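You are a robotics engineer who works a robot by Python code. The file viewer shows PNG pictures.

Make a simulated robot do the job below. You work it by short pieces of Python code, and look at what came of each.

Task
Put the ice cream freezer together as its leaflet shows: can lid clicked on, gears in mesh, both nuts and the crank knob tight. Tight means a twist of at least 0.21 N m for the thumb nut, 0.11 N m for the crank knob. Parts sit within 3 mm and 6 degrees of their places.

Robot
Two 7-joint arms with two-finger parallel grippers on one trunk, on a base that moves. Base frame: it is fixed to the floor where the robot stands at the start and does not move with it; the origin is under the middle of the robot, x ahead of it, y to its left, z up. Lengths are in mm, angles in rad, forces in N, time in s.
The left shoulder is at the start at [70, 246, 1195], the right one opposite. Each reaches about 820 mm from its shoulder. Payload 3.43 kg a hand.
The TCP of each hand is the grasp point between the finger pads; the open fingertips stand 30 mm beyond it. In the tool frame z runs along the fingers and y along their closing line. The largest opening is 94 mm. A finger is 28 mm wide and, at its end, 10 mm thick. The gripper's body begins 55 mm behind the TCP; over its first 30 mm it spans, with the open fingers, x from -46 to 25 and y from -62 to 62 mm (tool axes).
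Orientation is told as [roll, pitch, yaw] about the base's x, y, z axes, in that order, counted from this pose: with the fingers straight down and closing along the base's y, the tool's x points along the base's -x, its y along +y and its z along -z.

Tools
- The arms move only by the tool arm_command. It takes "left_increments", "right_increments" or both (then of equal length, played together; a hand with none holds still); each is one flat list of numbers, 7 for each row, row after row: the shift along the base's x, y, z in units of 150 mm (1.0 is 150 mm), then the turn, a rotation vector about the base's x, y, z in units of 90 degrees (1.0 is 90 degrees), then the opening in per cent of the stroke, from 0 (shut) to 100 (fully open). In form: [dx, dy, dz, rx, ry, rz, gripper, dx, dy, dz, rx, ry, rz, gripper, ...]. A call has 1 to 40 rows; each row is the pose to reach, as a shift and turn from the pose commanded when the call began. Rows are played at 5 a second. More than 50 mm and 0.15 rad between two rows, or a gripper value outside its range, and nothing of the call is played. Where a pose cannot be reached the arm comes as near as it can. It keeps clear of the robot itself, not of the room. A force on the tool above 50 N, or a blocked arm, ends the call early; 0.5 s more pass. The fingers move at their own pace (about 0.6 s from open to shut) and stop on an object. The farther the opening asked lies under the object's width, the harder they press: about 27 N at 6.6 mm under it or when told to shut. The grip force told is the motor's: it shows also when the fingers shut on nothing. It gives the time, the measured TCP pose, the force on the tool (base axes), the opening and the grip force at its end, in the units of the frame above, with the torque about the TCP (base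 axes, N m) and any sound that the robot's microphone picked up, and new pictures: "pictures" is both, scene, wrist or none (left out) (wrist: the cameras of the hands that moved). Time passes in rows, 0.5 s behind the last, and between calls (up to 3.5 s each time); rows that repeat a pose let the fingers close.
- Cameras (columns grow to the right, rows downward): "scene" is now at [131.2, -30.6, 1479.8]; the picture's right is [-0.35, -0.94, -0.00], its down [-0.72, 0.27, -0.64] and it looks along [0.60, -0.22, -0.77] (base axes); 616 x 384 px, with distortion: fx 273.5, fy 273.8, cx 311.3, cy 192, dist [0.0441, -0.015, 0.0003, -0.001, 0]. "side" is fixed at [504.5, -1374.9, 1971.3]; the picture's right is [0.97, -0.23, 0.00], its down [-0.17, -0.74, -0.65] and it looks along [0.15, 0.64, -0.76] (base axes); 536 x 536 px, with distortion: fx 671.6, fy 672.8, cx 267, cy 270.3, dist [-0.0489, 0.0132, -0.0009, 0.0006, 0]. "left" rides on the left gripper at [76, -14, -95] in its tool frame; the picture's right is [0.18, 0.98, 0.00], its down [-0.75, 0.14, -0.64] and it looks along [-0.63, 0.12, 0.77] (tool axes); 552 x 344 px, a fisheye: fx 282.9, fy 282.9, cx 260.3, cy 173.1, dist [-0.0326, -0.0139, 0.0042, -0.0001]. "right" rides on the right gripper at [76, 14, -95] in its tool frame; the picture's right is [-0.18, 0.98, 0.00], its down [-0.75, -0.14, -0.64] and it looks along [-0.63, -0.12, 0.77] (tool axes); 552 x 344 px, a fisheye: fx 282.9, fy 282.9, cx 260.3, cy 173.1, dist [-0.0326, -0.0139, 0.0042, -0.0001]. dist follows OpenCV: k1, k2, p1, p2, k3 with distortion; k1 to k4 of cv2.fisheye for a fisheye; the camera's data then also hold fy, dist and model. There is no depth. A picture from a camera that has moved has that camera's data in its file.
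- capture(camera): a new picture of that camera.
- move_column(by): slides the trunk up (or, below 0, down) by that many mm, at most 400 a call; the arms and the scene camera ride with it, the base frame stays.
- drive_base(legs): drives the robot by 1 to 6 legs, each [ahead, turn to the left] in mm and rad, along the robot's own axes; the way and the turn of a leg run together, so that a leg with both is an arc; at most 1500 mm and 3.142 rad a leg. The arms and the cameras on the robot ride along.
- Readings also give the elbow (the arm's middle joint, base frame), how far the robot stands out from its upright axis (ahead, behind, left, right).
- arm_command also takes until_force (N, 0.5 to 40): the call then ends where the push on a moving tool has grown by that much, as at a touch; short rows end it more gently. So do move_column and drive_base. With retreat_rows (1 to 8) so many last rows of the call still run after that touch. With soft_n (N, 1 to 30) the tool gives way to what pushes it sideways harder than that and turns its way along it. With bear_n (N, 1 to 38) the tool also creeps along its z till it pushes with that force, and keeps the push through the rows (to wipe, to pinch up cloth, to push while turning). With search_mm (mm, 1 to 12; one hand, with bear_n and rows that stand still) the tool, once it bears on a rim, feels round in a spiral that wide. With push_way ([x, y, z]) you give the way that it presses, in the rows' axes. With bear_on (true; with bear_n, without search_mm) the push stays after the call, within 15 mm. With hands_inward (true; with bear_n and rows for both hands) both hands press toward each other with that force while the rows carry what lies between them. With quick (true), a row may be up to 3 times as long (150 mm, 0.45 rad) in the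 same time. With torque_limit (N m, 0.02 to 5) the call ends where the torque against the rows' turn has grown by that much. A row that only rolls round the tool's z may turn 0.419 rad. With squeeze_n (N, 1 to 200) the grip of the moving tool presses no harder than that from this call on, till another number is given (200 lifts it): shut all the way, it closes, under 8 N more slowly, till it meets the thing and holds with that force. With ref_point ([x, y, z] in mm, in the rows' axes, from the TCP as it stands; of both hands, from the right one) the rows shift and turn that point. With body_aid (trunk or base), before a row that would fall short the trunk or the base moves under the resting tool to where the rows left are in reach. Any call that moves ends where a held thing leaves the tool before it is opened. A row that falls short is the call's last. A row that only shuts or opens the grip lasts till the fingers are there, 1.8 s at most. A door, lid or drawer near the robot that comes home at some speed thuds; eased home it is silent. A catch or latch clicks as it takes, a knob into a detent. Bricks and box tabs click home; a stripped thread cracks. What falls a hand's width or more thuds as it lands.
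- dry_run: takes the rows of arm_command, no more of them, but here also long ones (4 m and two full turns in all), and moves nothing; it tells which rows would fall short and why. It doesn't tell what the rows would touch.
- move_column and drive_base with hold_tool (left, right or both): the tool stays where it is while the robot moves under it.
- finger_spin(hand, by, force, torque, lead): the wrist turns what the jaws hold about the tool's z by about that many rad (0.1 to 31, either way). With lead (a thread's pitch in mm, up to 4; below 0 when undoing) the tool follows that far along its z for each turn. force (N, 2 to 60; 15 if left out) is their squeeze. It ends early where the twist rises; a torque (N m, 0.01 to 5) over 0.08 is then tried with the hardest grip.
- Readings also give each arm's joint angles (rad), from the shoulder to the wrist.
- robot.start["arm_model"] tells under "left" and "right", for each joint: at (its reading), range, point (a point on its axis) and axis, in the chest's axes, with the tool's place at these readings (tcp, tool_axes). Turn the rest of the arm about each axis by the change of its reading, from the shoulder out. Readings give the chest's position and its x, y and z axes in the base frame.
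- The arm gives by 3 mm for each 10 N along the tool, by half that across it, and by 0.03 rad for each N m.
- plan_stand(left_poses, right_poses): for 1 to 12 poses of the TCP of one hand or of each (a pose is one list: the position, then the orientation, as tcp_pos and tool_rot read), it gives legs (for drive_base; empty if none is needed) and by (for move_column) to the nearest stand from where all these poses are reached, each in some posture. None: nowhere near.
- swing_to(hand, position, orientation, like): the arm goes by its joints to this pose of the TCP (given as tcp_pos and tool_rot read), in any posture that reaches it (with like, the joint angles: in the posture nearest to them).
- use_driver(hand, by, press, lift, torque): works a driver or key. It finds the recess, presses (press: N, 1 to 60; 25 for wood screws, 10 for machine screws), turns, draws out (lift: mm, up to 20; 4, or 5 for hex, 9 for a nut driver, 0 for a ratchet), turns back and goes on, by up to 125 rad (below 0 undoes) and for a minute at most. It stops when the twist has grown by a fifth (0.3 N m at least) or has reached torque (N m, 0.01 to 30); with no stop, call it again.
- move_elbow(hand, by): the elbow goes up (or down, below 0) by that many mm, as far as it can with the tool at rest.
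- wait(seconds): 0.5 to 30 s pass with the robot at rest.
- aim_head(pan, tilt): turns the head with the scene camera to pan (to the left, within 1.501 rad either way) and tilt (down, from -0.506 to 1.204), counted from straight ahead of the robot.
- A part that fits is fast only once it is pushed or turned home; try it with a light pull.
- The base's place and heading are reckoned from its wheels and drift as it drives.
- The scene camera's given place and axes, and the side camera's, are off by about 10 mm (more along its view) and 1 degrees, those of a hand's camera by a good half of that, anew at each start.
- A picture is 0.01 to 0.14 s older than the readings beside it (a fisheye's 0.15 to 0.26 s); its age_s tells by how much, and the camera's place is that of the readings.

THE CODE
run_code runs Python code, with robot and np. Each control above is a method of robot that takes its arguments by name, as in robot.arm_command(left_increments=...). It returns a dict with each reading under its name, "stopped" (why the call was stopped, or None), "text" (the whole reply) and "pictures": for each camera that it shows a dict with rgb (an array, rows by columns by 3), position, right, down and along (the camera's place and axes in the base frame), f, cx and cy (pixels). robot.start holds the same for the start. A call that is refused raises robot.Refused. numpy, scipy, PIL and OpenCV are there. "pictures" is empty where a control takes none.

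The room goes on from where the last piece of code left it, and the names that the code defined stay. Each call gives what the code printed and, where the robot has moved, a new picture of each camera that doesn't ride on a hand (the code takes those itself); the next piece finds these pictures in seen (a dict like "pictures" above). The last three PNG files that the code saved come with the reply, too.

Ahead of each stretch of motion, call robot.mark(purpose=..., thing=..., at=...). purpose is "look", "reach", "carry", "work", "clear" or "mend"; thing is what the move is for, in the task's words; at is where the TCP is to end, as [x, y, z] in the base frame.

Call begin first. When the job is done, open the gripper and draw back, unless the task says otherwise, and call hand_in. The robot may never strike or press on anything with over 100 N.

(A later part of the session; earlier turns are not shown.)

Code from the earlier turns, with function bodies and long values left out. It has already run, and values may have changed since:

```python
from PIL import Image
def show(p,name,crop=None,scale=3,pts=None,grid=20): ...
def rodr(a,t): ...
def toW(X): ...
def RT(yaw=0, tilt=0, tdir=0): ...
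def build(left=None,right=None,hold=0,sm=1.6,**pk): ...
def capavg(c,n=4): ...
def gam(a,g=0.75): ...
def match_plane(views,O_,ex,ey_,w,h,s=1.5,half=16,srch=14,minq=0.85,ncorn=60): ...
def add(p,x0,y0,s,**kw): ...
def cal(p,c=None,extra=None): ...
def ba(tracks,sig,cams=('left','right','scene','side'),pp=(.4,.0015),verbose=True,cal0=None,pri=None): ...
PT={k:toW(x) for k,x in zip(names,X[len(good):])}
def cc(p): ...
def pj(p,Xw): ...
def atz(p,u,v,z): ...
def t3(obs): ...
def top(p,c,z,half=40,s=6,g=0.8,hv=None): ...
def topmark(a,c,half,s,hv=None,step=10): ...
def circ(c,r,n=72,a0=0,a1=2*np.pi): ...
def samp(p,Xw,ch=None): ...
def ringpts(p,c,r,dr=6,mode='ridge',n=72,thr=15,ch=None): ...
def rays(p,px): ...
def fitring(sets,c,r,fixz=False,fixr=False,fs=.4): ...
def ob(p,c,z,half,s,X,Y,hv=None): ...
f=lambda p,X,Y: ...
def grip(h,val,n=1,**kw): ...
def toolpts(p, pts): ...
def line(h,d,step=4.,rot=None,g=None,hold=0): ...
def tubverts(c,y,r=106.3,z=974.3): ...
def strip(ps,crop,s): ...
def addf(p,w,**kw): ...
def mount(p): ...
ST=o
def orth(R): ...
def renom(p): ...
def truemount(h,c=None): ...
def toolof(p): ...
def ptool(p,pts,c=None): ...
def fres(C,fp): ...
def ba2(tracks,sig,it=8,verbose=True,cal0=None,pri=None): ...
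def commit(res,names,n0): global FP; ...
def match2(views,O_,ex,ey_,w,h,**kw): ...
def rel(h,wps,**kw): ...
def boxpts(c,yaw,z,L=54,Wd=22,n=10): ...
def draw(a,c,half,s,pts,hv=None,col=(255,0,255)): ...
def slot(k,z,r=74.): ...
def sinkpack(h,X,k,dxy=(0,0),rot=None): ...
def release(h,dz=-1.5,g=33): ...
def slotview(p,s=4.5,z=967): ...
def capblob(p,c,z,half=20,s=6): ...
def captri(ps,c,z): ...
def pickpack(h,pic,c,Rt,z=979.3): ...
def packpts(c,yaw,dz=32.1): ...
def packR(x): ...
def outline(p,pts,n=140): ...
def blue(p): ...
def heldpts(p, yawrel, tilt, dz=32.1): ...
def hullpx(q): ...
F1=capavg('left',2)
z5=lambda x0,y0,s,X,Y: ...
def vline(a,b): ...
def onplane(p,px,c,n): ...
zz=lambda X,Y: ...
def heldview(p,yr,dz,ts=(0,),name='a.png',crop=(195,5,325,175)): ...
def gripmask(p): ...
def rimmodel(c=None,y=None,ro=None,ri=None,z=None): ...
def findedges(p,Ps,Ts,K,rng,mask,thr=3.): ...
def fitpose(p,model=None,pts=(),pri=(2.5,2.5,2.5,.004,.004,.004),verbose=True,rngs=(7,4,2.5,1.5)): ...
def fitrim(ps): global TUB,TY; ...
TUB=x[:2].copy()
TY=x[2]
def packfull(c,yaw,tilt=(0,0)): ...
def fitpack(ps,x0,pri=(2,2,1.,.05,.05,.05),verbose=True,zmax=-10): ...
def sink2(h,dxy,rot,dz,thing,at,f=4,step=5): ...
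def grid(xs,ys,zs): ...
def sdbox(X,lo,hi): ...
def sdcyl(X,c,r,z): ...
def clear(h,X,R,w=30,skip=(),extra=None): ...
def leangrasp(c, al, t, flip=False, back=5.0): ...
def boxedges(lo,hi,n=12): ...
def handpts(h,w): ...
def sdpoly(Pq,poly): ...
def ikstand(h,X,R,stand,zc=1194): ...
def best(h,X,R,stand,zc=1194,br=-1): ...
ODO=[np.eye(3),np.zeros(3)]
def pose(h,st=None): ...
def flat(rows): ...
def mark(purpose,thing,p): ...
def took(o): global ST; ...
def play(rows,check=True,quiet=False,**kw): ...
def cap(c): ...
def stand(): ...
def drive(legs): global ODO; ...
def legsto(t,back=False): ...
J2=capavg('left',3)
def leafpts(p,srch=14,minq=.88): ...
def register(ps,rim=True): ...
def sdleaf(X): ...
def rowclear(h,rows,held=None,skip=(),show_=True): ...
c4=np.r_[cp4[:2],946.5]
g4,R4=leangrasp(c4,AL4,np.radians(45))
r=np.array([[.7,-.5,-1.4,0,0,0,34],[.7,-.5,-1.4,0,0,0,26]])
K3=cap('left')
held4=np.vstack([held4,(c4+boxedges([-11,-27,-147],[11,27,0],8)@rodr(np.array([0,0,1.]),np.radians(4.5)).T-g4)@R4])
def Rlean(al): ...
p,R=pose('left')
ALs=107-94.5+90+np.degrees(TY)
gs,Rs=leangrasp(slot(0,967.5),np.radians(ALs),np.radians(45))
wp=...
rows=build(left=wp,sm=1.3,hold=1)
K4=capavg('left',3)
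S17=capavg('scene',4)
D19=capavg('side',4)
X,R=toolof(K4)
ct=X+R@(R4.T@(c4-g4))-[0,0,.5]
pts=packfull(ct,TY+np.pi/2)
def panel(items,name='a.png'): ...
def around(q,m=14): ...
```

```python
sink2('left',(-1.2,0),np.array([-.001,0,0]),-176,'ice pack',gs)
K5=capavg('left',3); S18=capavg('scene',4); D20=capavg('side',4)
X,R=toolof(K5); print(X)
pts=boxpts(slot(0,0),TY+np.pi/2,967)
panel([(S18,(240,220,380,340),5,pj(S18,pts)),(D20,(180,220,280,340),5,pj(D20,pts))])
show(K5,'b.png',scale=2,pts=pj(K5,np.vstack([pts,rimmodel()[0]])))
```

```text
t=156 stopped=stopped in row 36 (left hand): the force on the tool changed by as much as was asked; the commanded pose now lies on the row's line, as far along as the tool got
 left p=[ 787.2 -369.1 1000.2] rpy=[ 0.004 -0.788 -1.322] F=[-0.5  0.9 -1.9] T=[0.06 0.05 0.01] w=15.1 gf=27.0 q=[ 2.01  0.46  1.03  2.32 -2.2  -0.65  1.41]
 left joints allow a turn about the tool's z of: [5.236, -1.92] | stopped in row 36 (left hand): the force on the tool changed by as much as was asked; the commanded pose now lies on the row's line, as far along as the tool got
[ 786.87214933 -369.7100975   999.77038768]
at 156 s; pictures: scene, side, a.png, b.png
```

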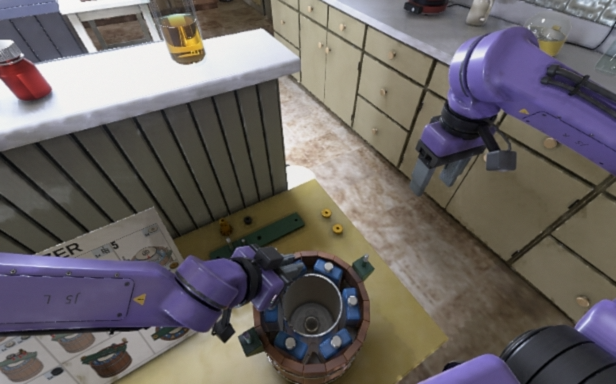

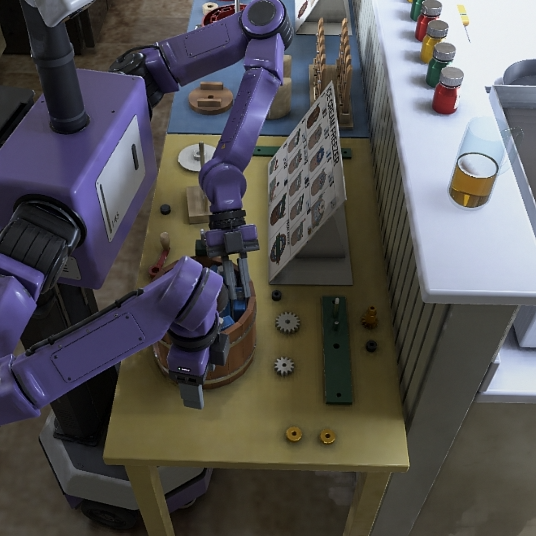

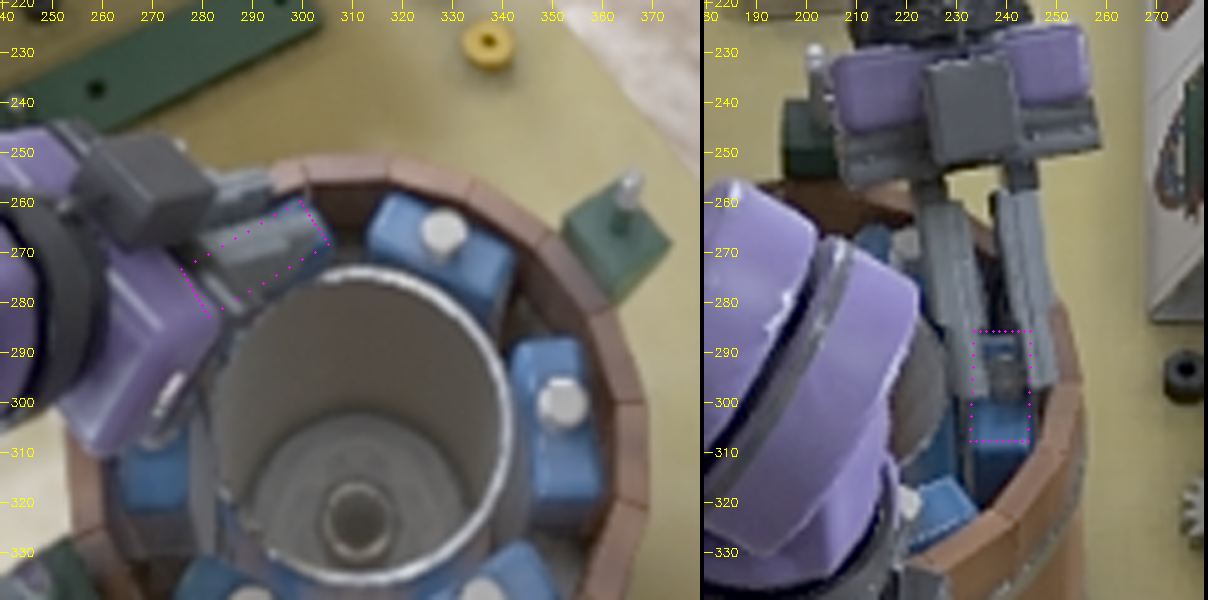

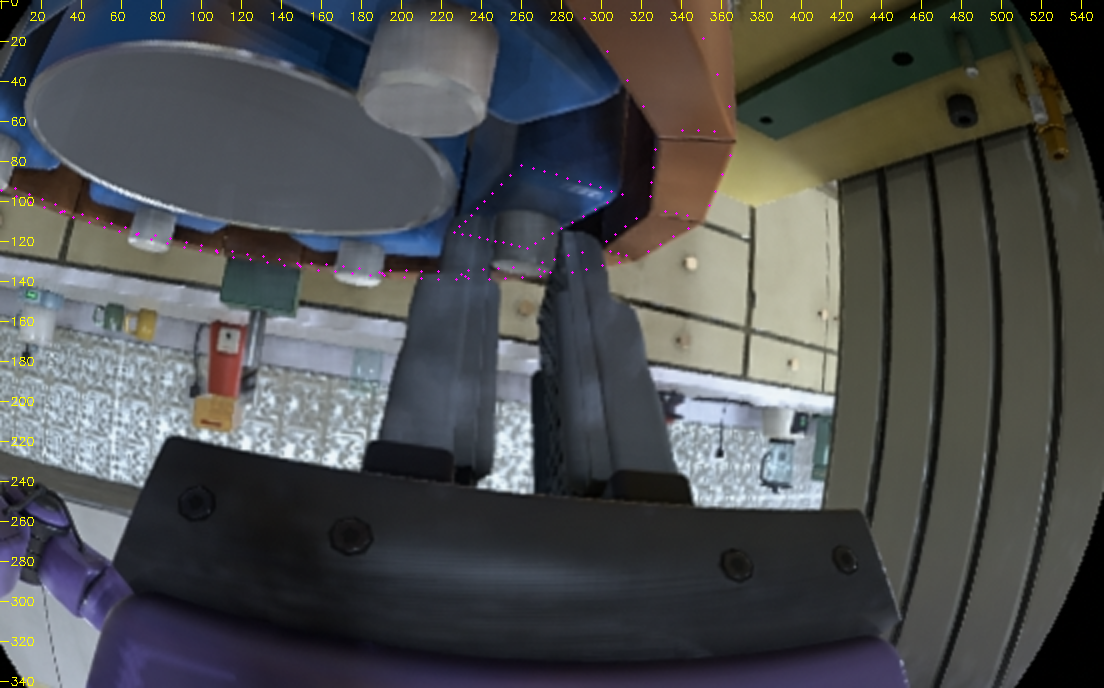

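```python
p,R=pose('left'); mark('clear','ice pack',[900,22,1135])
release('left',-.3,21)
rows=build(left=[(p+[0,2,35],None,21,18),(p+[10,40,140],None,26),([900,22,1135],RT(-.187),36)])
assert rowclear('left',rows,skip=[('finger','tub')])>5
play(rows)
S19=capavg('scene',5); fitpose(S19,pri=(.7,.7,.7,.001,.001,.001)); Image.fromarray(slotview(S19)).save('c.png')
lg=legsto((270,-294,0),back=True); print(lg)
mark('reach','dasher',[677,45,1135])
drive(lg)
M1=capavg('scene',4); M2=capavg('left',3); register([M1,M2])
show(M2,'a.png',scale=2.4,pts=pj(M2,np.array([PT[k] for k in PT])))
```

```text
clear [13, 14, 28, 63, 102, 120, 114, 119, 131, 120, 109, 100, 91, 84, 78, 76] worst (11.6, 'cam', 'ears') row 0
t=161 stopped=None
 left p=[ 900.9   22.6 1134. ] rpy=[ 0.005  0.002 -0.189] F=[ 0.4  0.  -0.1] T=[ 0.01 -0.03 -0.04] w=33.3 gf=0.0 q=[ 2.69  1.34  0.77  2.09 -0.48 -2.15  1.43]
 left joints allow a turn about the tool's z of: [4.538, -1.571]
scene 74 n 185 med 0.11 extra [-0.4  0.6  0.2] [ 0.0004  0.0002 -0.0011] 
[[0, 0.5036657196843115], [-184.03644740572088, 0], [0, -0.31732108703452017]]
t=166 stopped=None
 left p=[ 671.8   46.8 1135. ] rpy=[ 0.002  0.002 -0.008] F=[ 0.7  0.4 -0.4] T=[-0.02 -0.01  0.04] w=33.3 gf=0.0 q=[ 2.7   1.34  0.77  2.09 -0.48 -2.15  1.42]
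 right p=[ 646.9 -649.4 1130.4] rpy=[ 0.001 -0.003  0.015] F=[-0.6  0.5  0.1] T=[0.03 0.01 0.02] w=56.2 gf=0.0 q=[ 2.7   1.49  0.82  2.15 -0.44 -2.33  1.51]
stand [ 2.70341e+02 -2.89553e+02 -4.00000e-03]
odo fix [-0.1935 -1.7326  0.0059] [(157, 172), (81, 24)] med 0.12 [[-0.129, 0.139, 0.157, 0.0, 0.0, 0.0], [-0.258, -0.156, -0.024, -0.0, 0.0, -0.002]] stand [ 2.70593e+02 -2.91278e+02  2.00000e-03]
at 165 s; pictures: scene, side, c.png, a.png
```

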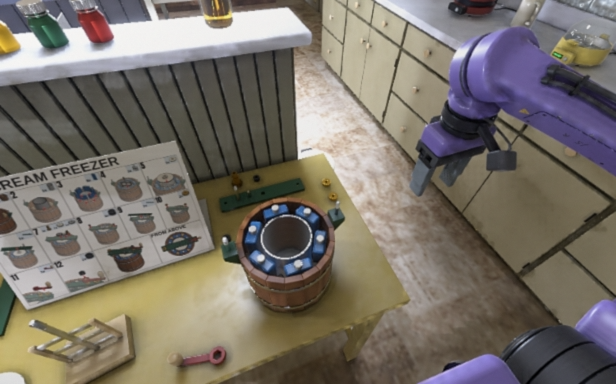

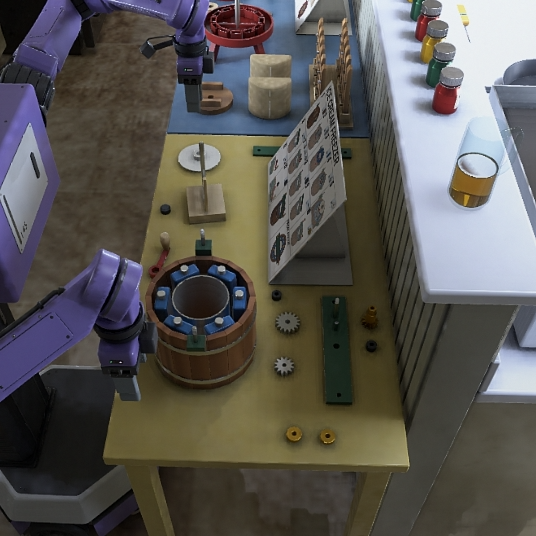

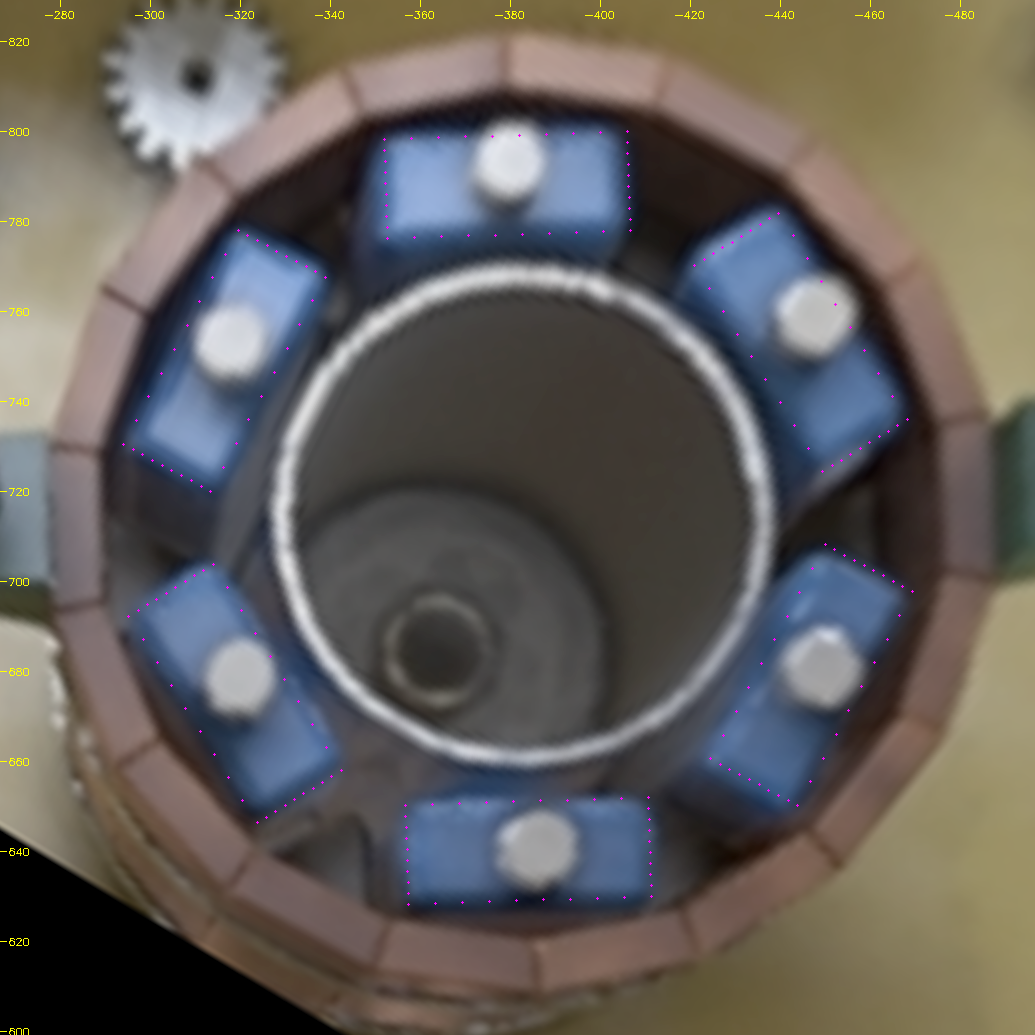

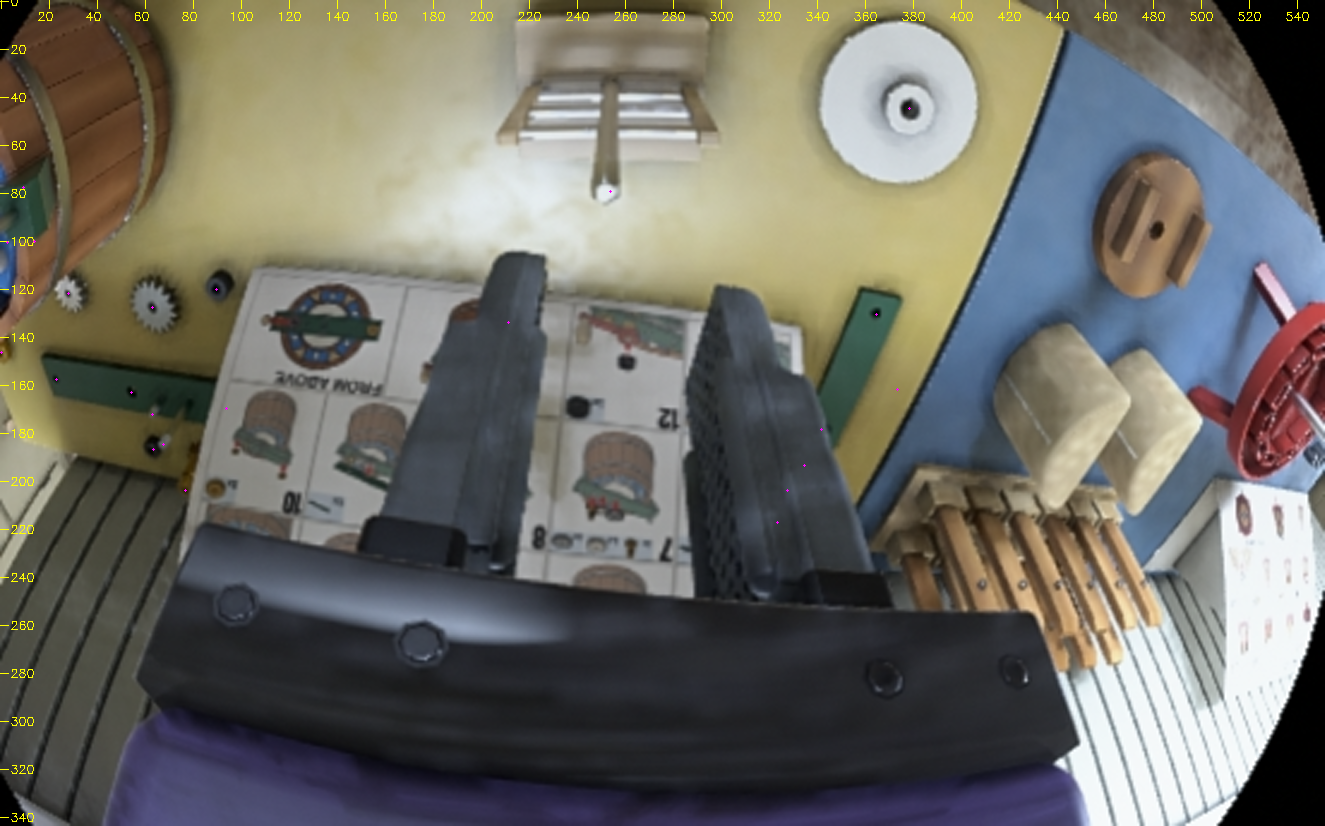

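```python
panel([(M2,(200,0,305,95),8,None),(M1,(15,305,140,384),6,None)],'a.png')
panel([(F1,(390,125,500,270),5.5,None),(J2,(15,40,130,180),5.5,None)],'b.png')
Image.fromarray(np.hstack([topmark(top(M2,PT['dash'],z,55,6),PT['dash'],55,6) for z in (1001,935)])).save('c.png')
```

```text
at 165 s; pictures: a.png, b.png, c.png
```

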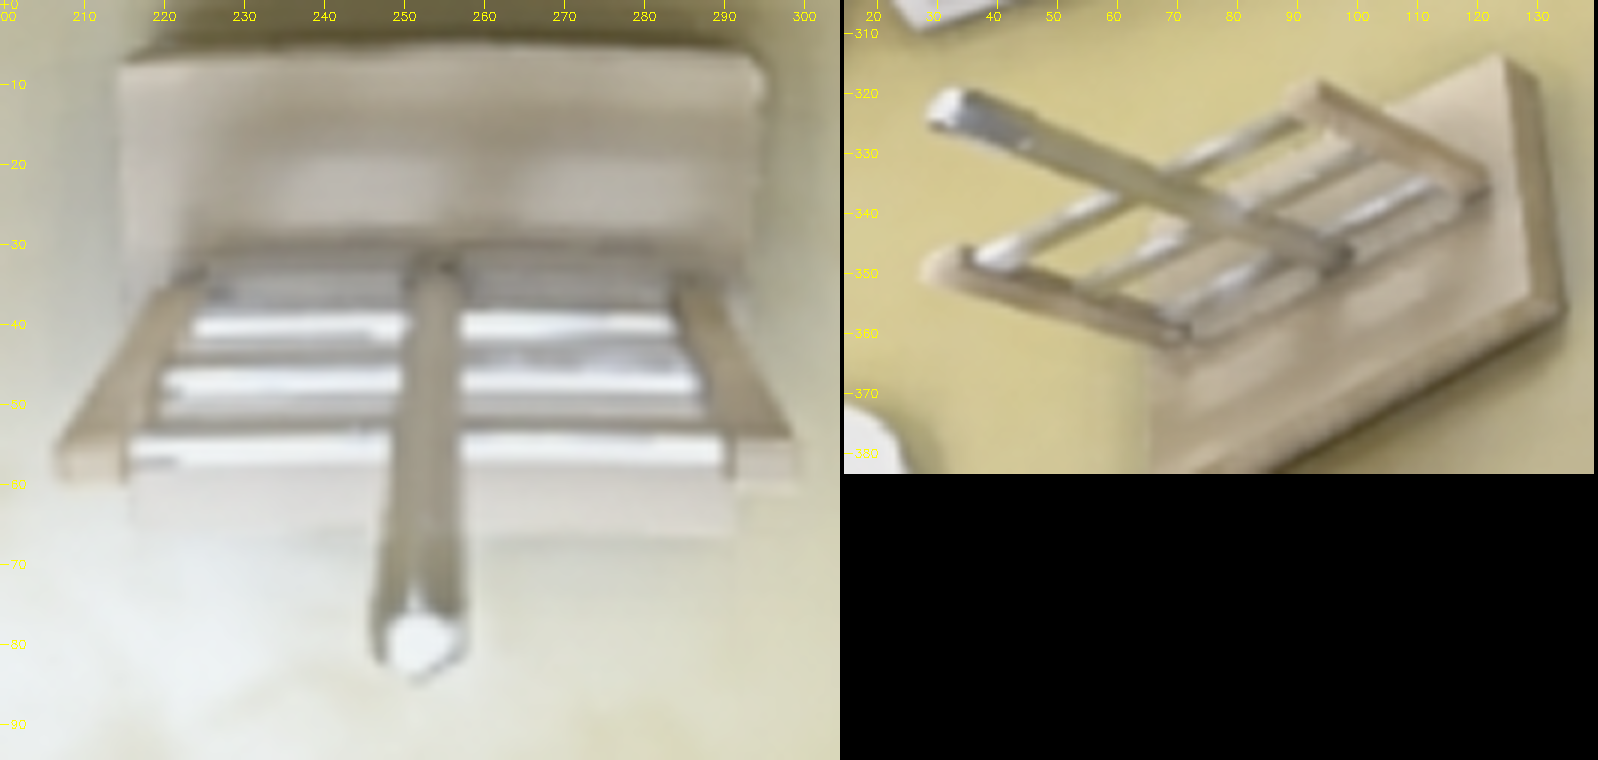

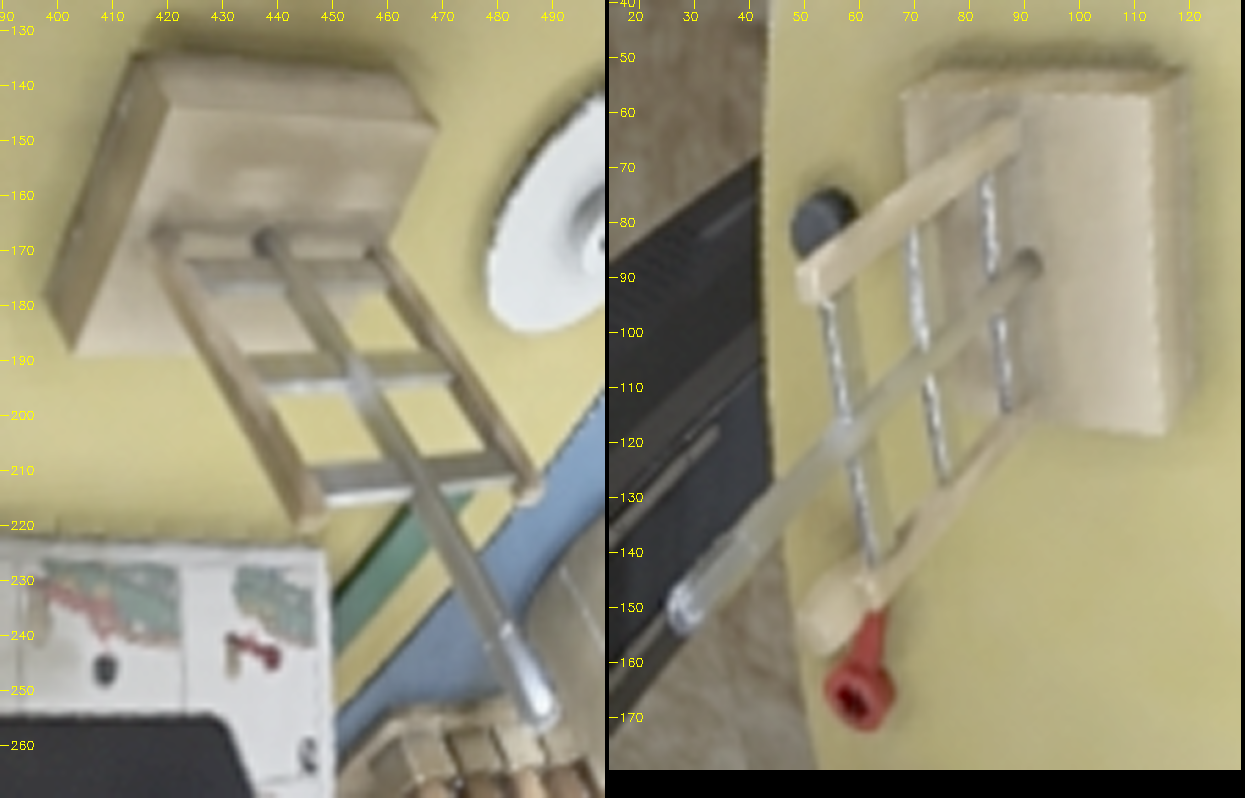

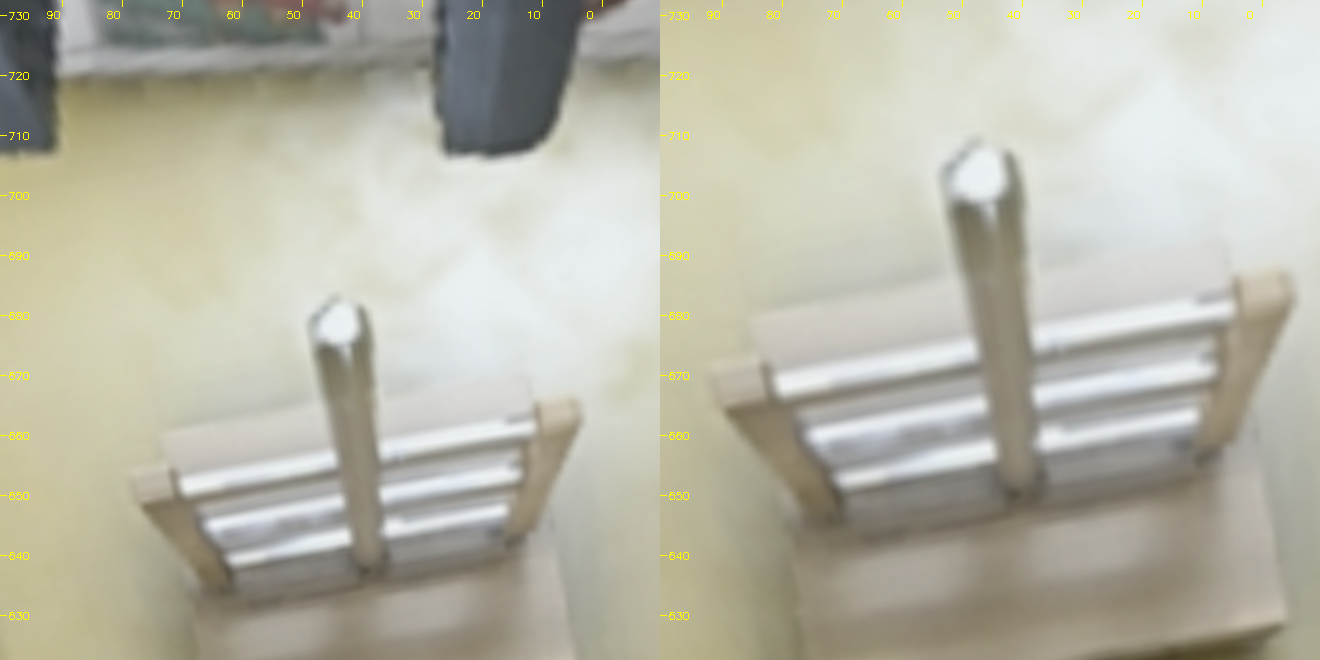

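```python
dsh=np.array([678.0,43.6,1001.]); Rd=RT(np.radians(9.4)); X,R=toolof(M2)
mark('reach','dasher',[dsh[0],dsh[1],980])
play(rel('left',[(np.r_[dsh[:2],1040]-X,Rd,33,30)]))
N1=capavg('left',4); fitpose(N1,pts=leafpts(N1),pri=(1,1,1,.002,.002,.002))
Image.fromarray(np.hstack([topmark(top(N1,dsh,1001,15,20),dsh,15,20,step=5),topmark(top(N1,dsh,935,60,5),dsh,60,5)])).save('c.png')
panel([(N1,(225,60,290,145),10,None)])
```

```text
t=167 stopped=None
 left p=[ 678.7   44.  1040. ] rpy=[0.006 0.004 0.166] F=[-0.3 -0.9  0. ] T=[-0.    0.04  0.  ] w=31.2 gf=0.1 q=[ 2.53  1.36  0.67  2.14 -0.82 -1.85  1.44]
 left joints allow a turn about the tool's z of: [4.538, -3.316]
left 77 n 0 med 0.16 extra [ 1.6  0.3 -2.4] [ 0.0008  0.0041 -0.0063] tool [ 677.1   44.  1041.9] shift [-1.5  0.6  2.1] [0.007 0.003 0.159]
at 167 s; pictures: scene, side, c.png, a.png
```

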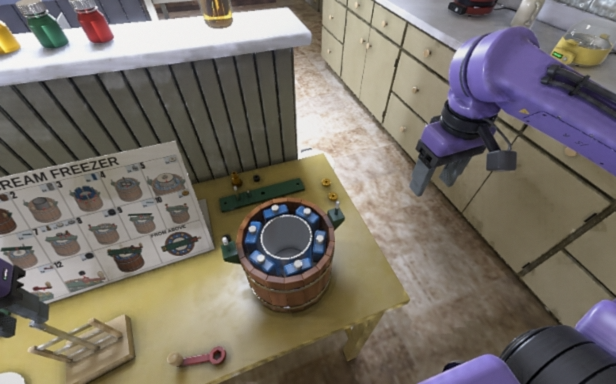

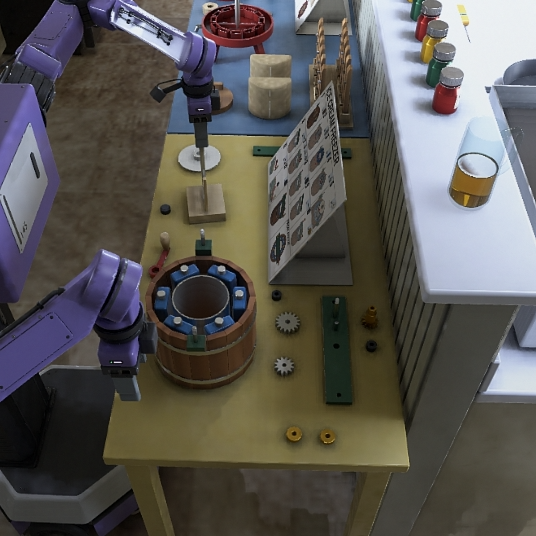

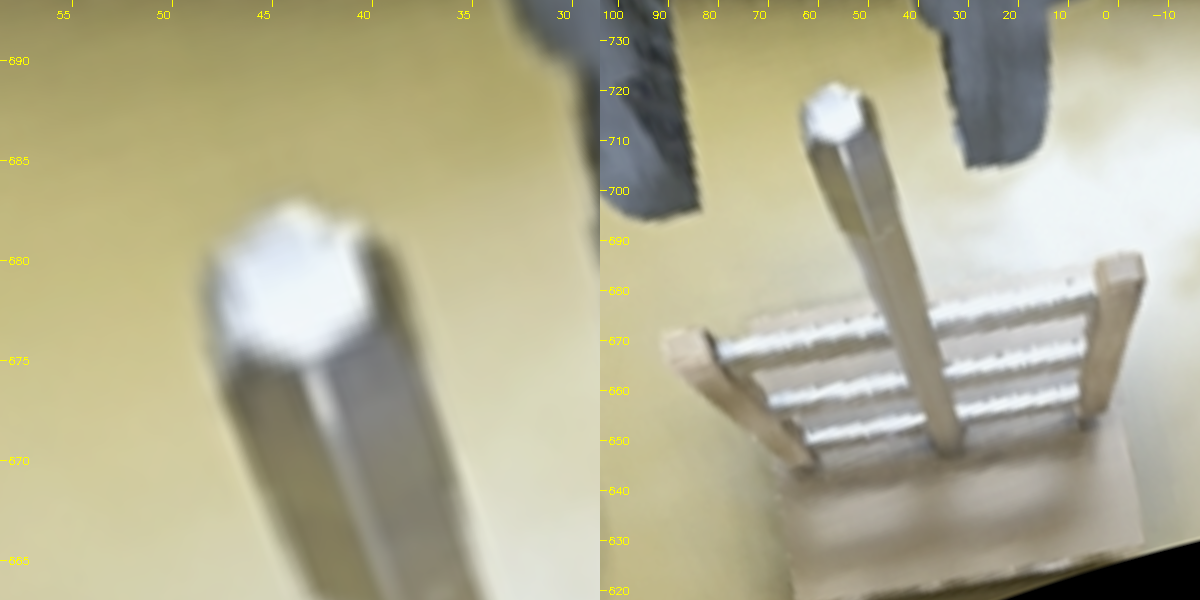

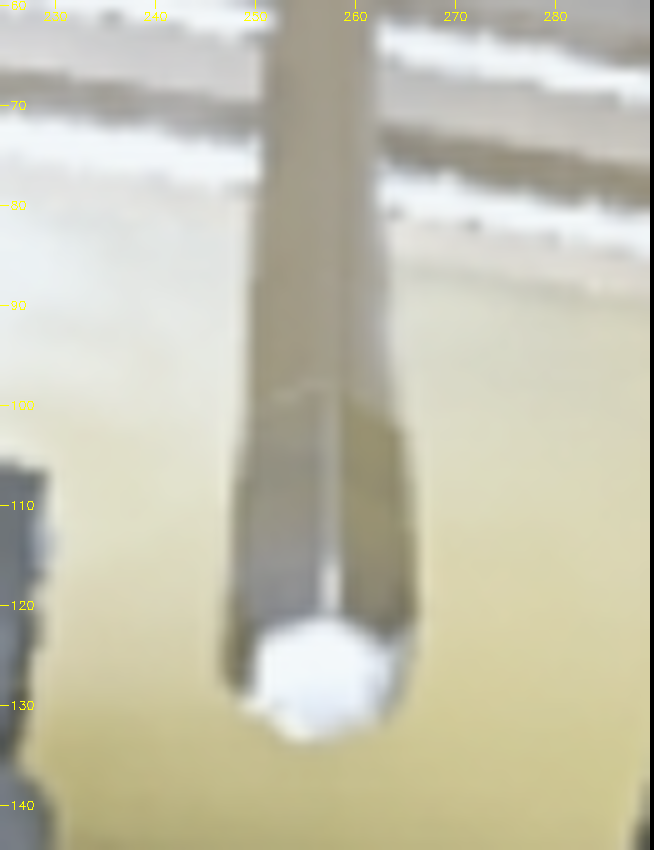

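```python
X,R=toolof(N1); d=np.array([678.2,43.6,986])-X
play(rel('left',[(d,Rd,30,22)]),quiet=True)
grip('left',0); assert 5<ST['left_gripper_width']<12
N2=cap('left')
p,R=pose('left'); Rt=RT(TY)
mark('carry','dasher',np.r_[TUB,1007])
play(build(left=[([p[0],p[1],1045],None,0,20),([p[0]+5,p[1]-15,1228],None,0,38),([TUB[0],TUB[1]+20,1230],Rt,0,40),(np.r_[TUB,1205],None,0,22),(np.r_[TUB,1178],None,0,18)],hold=1))
N3=capavg('left',3); S20=capavg('scene',4); D21=capavg('side',4); fitpose(N3,pri=(1.5,1.5,1.5,.002,.002,.002)); fitpose(S20,pri=(.7,.7,.7,.001,.001,.001))
X,R=toolof(N3); pts=np.array([X+R@[0,y,z] for y in (-48,0,48) for z in np.arange(-15,186,10)])
panel([(S20,(230,130,340,290),6,pj(S20,pts)),(D21,(160,180,250,340),6,pj(D21,pts))])
show(dict(rgb=gam(N3['rgb'])),'b.png',(160,0,360,150),6,pts=pj(N3,np.vstack([pts,circ(np.r_[TUB,968],53.8)])),grid=10)
```

```text
t=169 stopped=None
 left p=[679.6  42.  982.9] rpy=[ 0.004 -0.005  0.16 ] F=[ 1.1 -0.5 -0.5] T=[ 0.07 -0.01  0.02] w=10.0 gf=26.9 q=[ 2.41  1.36  0.62  2.15 -1.01 -1.66  1.36]
 left joints allow a turn about the tool's z of: [4.363, -3.491] | left_mean force: [0.51, -0.08, 0.3] | right_mean force: [-0.02, 0.05, 0.13]
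t=174 stopped=None
 left p=[ 713.9 -380.8 1179.1] rpy=[-0.006  0.     0.035] F=[ 0.  -0.4 -1.7] T=[ 0.02 -0.04  0.03] w=10.0 gf=27.7 q=[ 2.37 -0.04  1.14  1.32 -0.15 -1.72  1.68]
 left joints allow a turn about the tool's z of: [5.585, -1.571]
left 79 n 93 med 0.12 extra [ 0.7 -0.7 -2.1] [-0.      0.0003 -0.0029] tool [ 711.8 -380.8 1179.5] shift [-2.   0.2  1.1] [-0.005  0.001  0.033]
scene 80 n 157 med 0.17 extra [-0.4  0.1  1.2] [ 0.0002  0.0001 -0.0005]
at 174 s; pictures: scene, side, a.png, b.png
```

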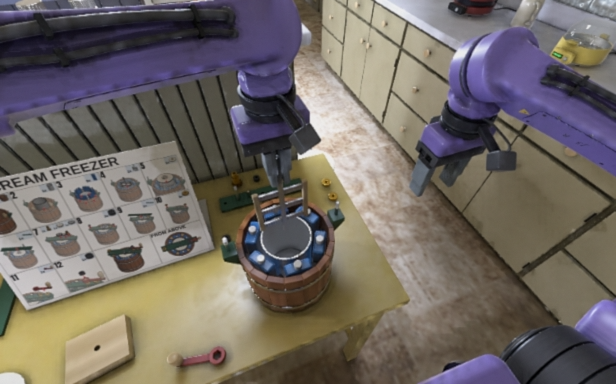

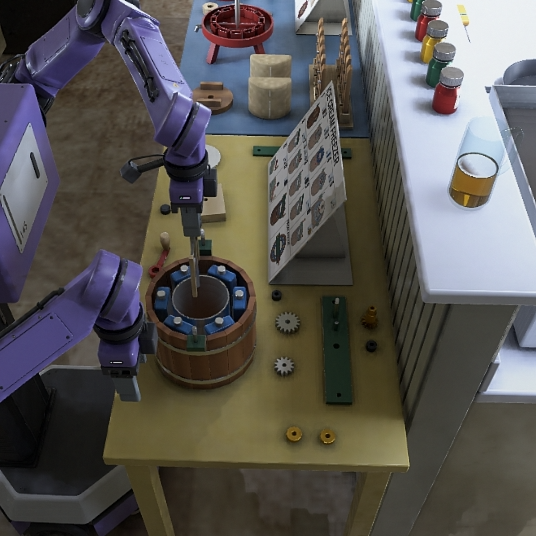

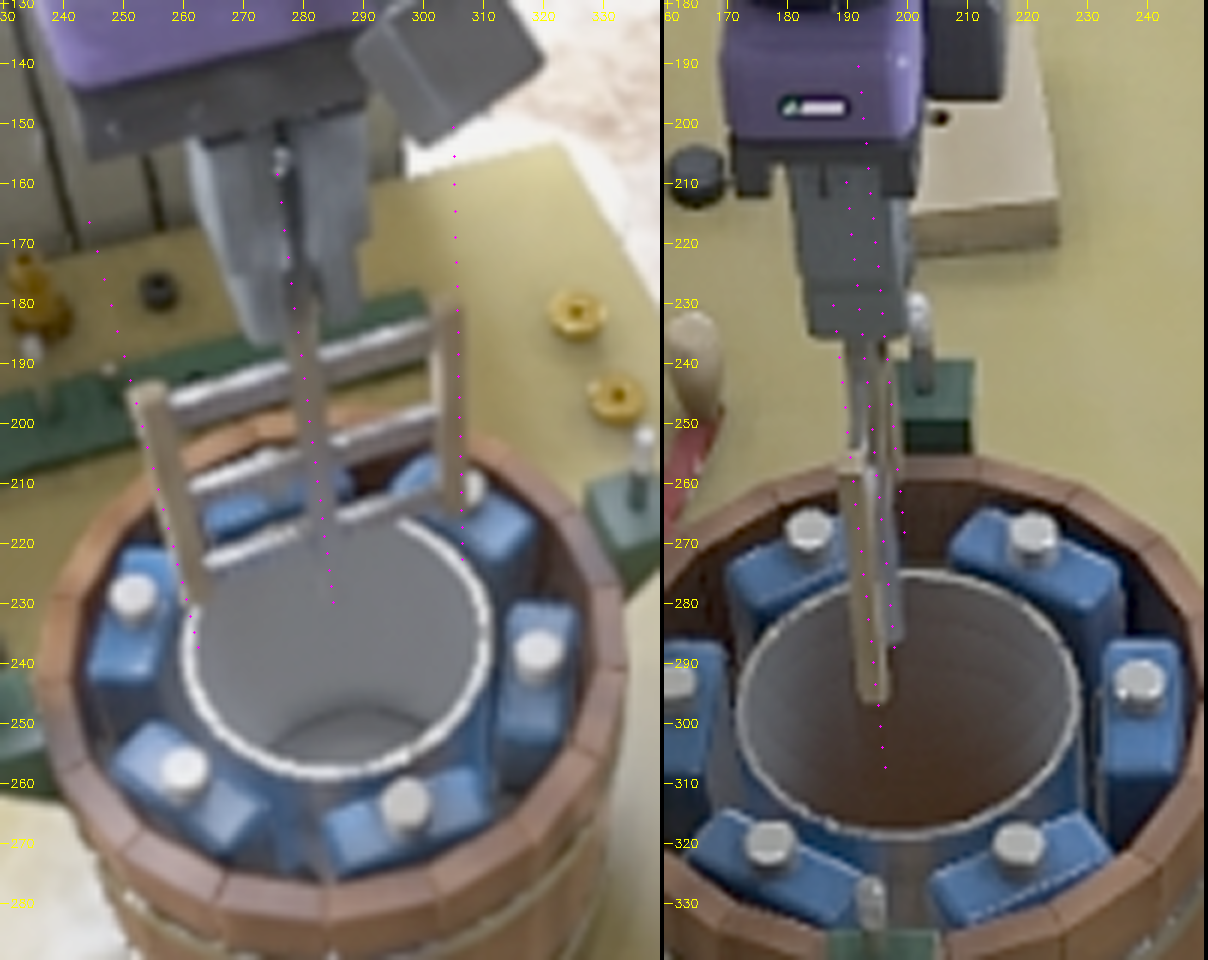

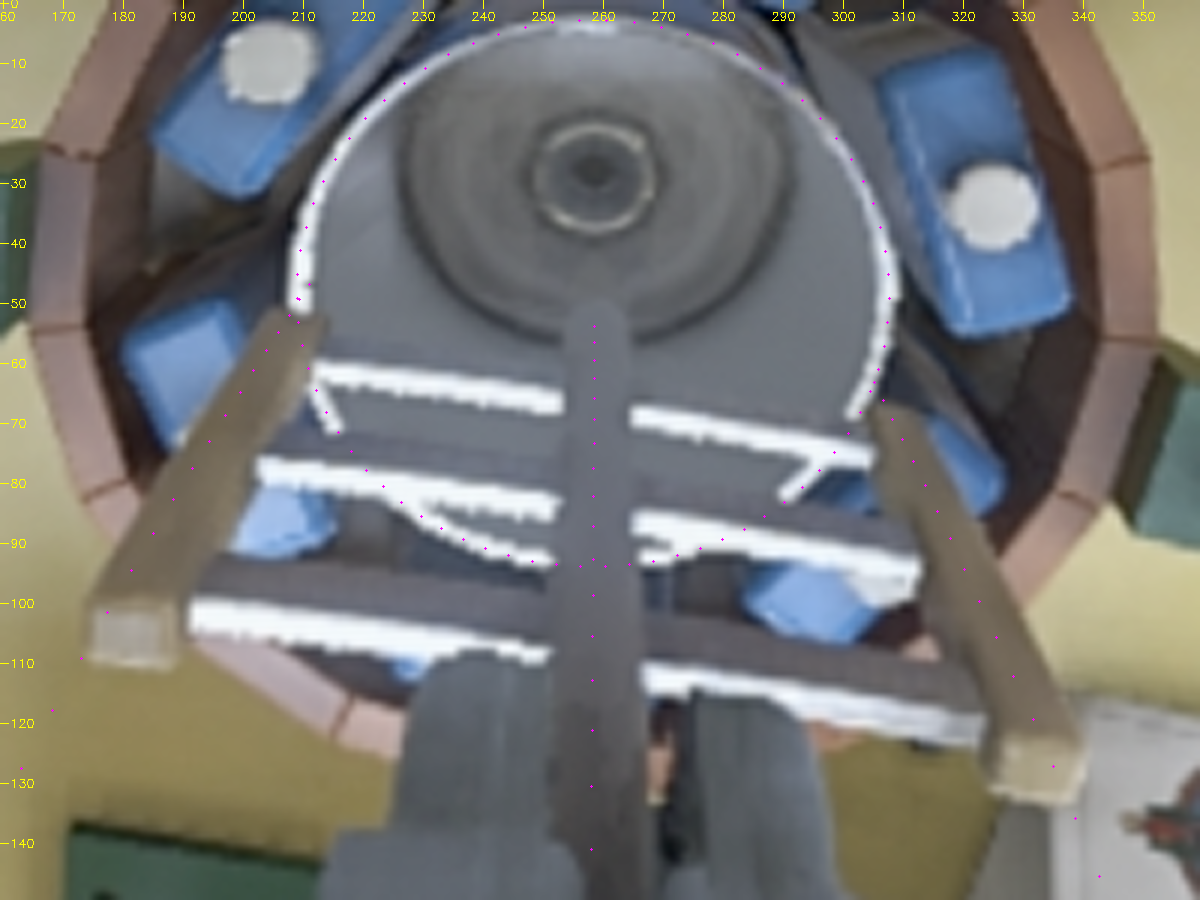

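```python
c0=np.r_[TUB,968]
sets=[(q,ringpts(q,c0,53.8,3,thr=15)) for q in (N3,S20,D21,S19)]; xc,e=fitring(sets,c0,53.8); print('can',xc,e)
c1_=np.r_[TUB,838]; sets=[(q,ringpts(q,c1_,13.5,4,thr=8)) for q in (N3,S19)]; print('socket',fitring(sets,c1_,13.5),[len(s[1]) for s in sets])
CAN=xc[:3].copy(); foot=X+R@[0,0,180]; print(foot)
sink2('left',CAN[:2]-X[:2],np.array([.005,-.001,0]),-184,'dasher',np.r_[TUB,1005])
N4=capavg('left',3); fitpose(N4,pri=(1.5,1.5,1.5,.002,.002,.002)); show(N4,'a.png',scale=2.4)
```

```text
can [ 714.26 -382.37  968.1    53.29] 0.21
socket (array([ 713.58, -382.16,  840.49,   13.44]), 0.17) [71, 60]
[ 711.63137417 -381.7163168   999.51480522]
t=182 stopped=stopped in row 37 (left hand): the force on the tool changed by as much as was asked; the commanded pose now lies on the row's line, as far along as the tool got
 left p=[ 716.5 -382.7 1001. ] rpy=[-0.004  0.     0.035] F=[ 0.3  0.8 -2.3] T=[ 0.04 -0.1   0.  ] w=10.0 gf=27.0 q=[ 2.13 -0.1   0.99  1.47 -0.51 -1.29  1.62]
 left joints allow a turn about the tool's z of: [5.411, -1.396] | stopped in row 37 (left hand): the force on the tool changed by as much as was asked; the commanded pose now lies on the row's line, as far along as the tool got
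left 82 n 95 med 0.11 extra [ 0.3 -1.  -0.2] [ 0.0021  0.0028 -0.0031] tool [ 715.7 -382.3 1001.3] shift [-0.7 -0.2 -0.3] [-0.003 -0.001  0.031]
at 182 s; pictures: scene, side, a.png
```

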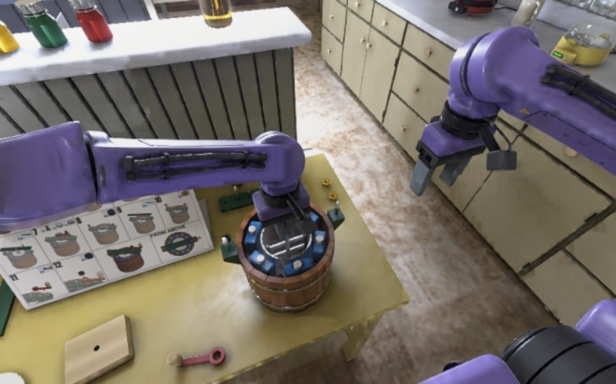

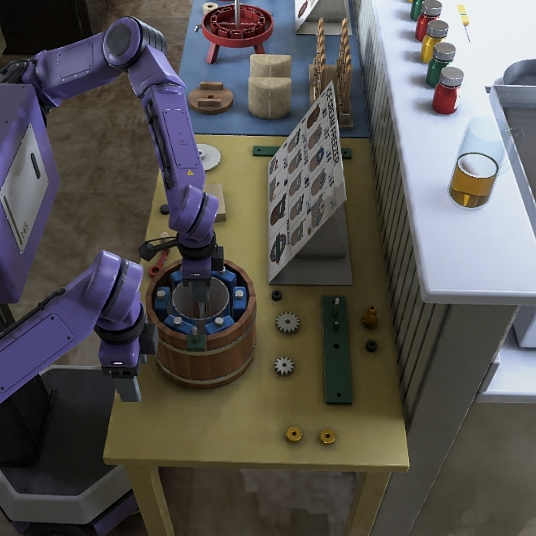

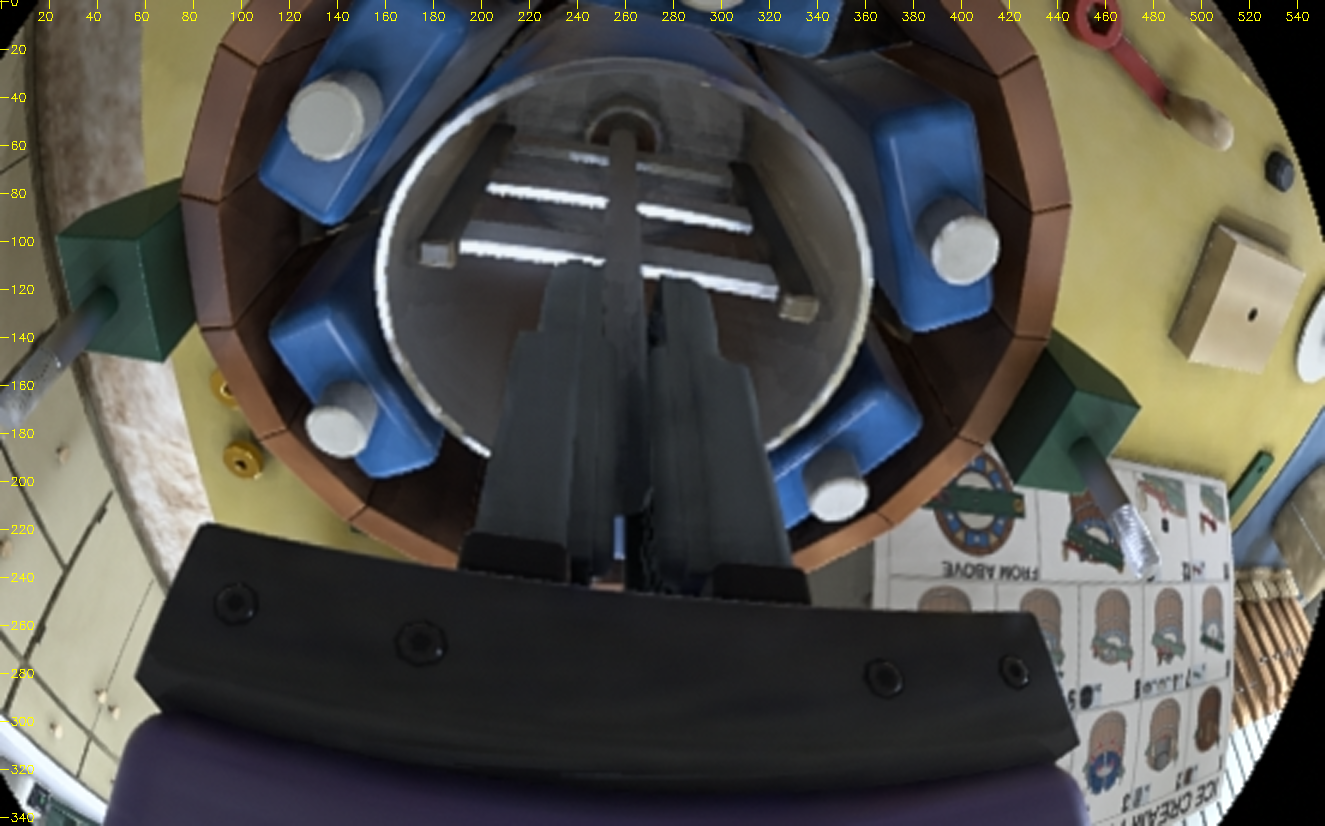

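```python
p,R=pose('left'); mark('clear','dasher',p+[0,0,75])
release('left',-.3,30)
ld=PT['lid']; mark('reach','can lid',[ld[0],ld[1],840])
play(build(left=[(p+[0,0,50],None,32,22),(p+[0,5,100],None,40),([690,-150,1090],None,50),([ld[0],ld[1]-30,990],RT(0),58),([ld[0],ld[1],905],RT(0),58,28)]))
O1=capavg('left',4); S21=capavg('scene',4); D22=capavg('side',4); fitpose(S21,pri=(.7,.7,.7,.001,.001,.001))
show(O1,'a.png',scale=2.4)
pts=np.array([[*CAN[:2],z] for z in range(828,1019,10)])
panel([(S21,(240,180,340,290),7,pj(S21,pts)),(D22,(160,240,250,340),7,pj(D22,pts))],'b.png')
```

```text
t=188 stopped=None
 left p=[644.5 227.6 905.4] rpy=[-0.003  0.006 -0.002] F=[ 0.2 -0.4 -1.2] T=[-0.03 -0.01  0.01] w=53.8 gf=0.0 q=[ 2.62  1.99  0.52  1.86 -1.26 -2.    0.73]
 left joints allow a turn about the tool's z of: [3.84, -2.269]
scene 84 n 163 med 0.16 extra [-0.5  0.1  1.5] [ 0.0005  0.0002 -0.0003]
at 188 s; pictures: scene, side, a.png, b.png
```

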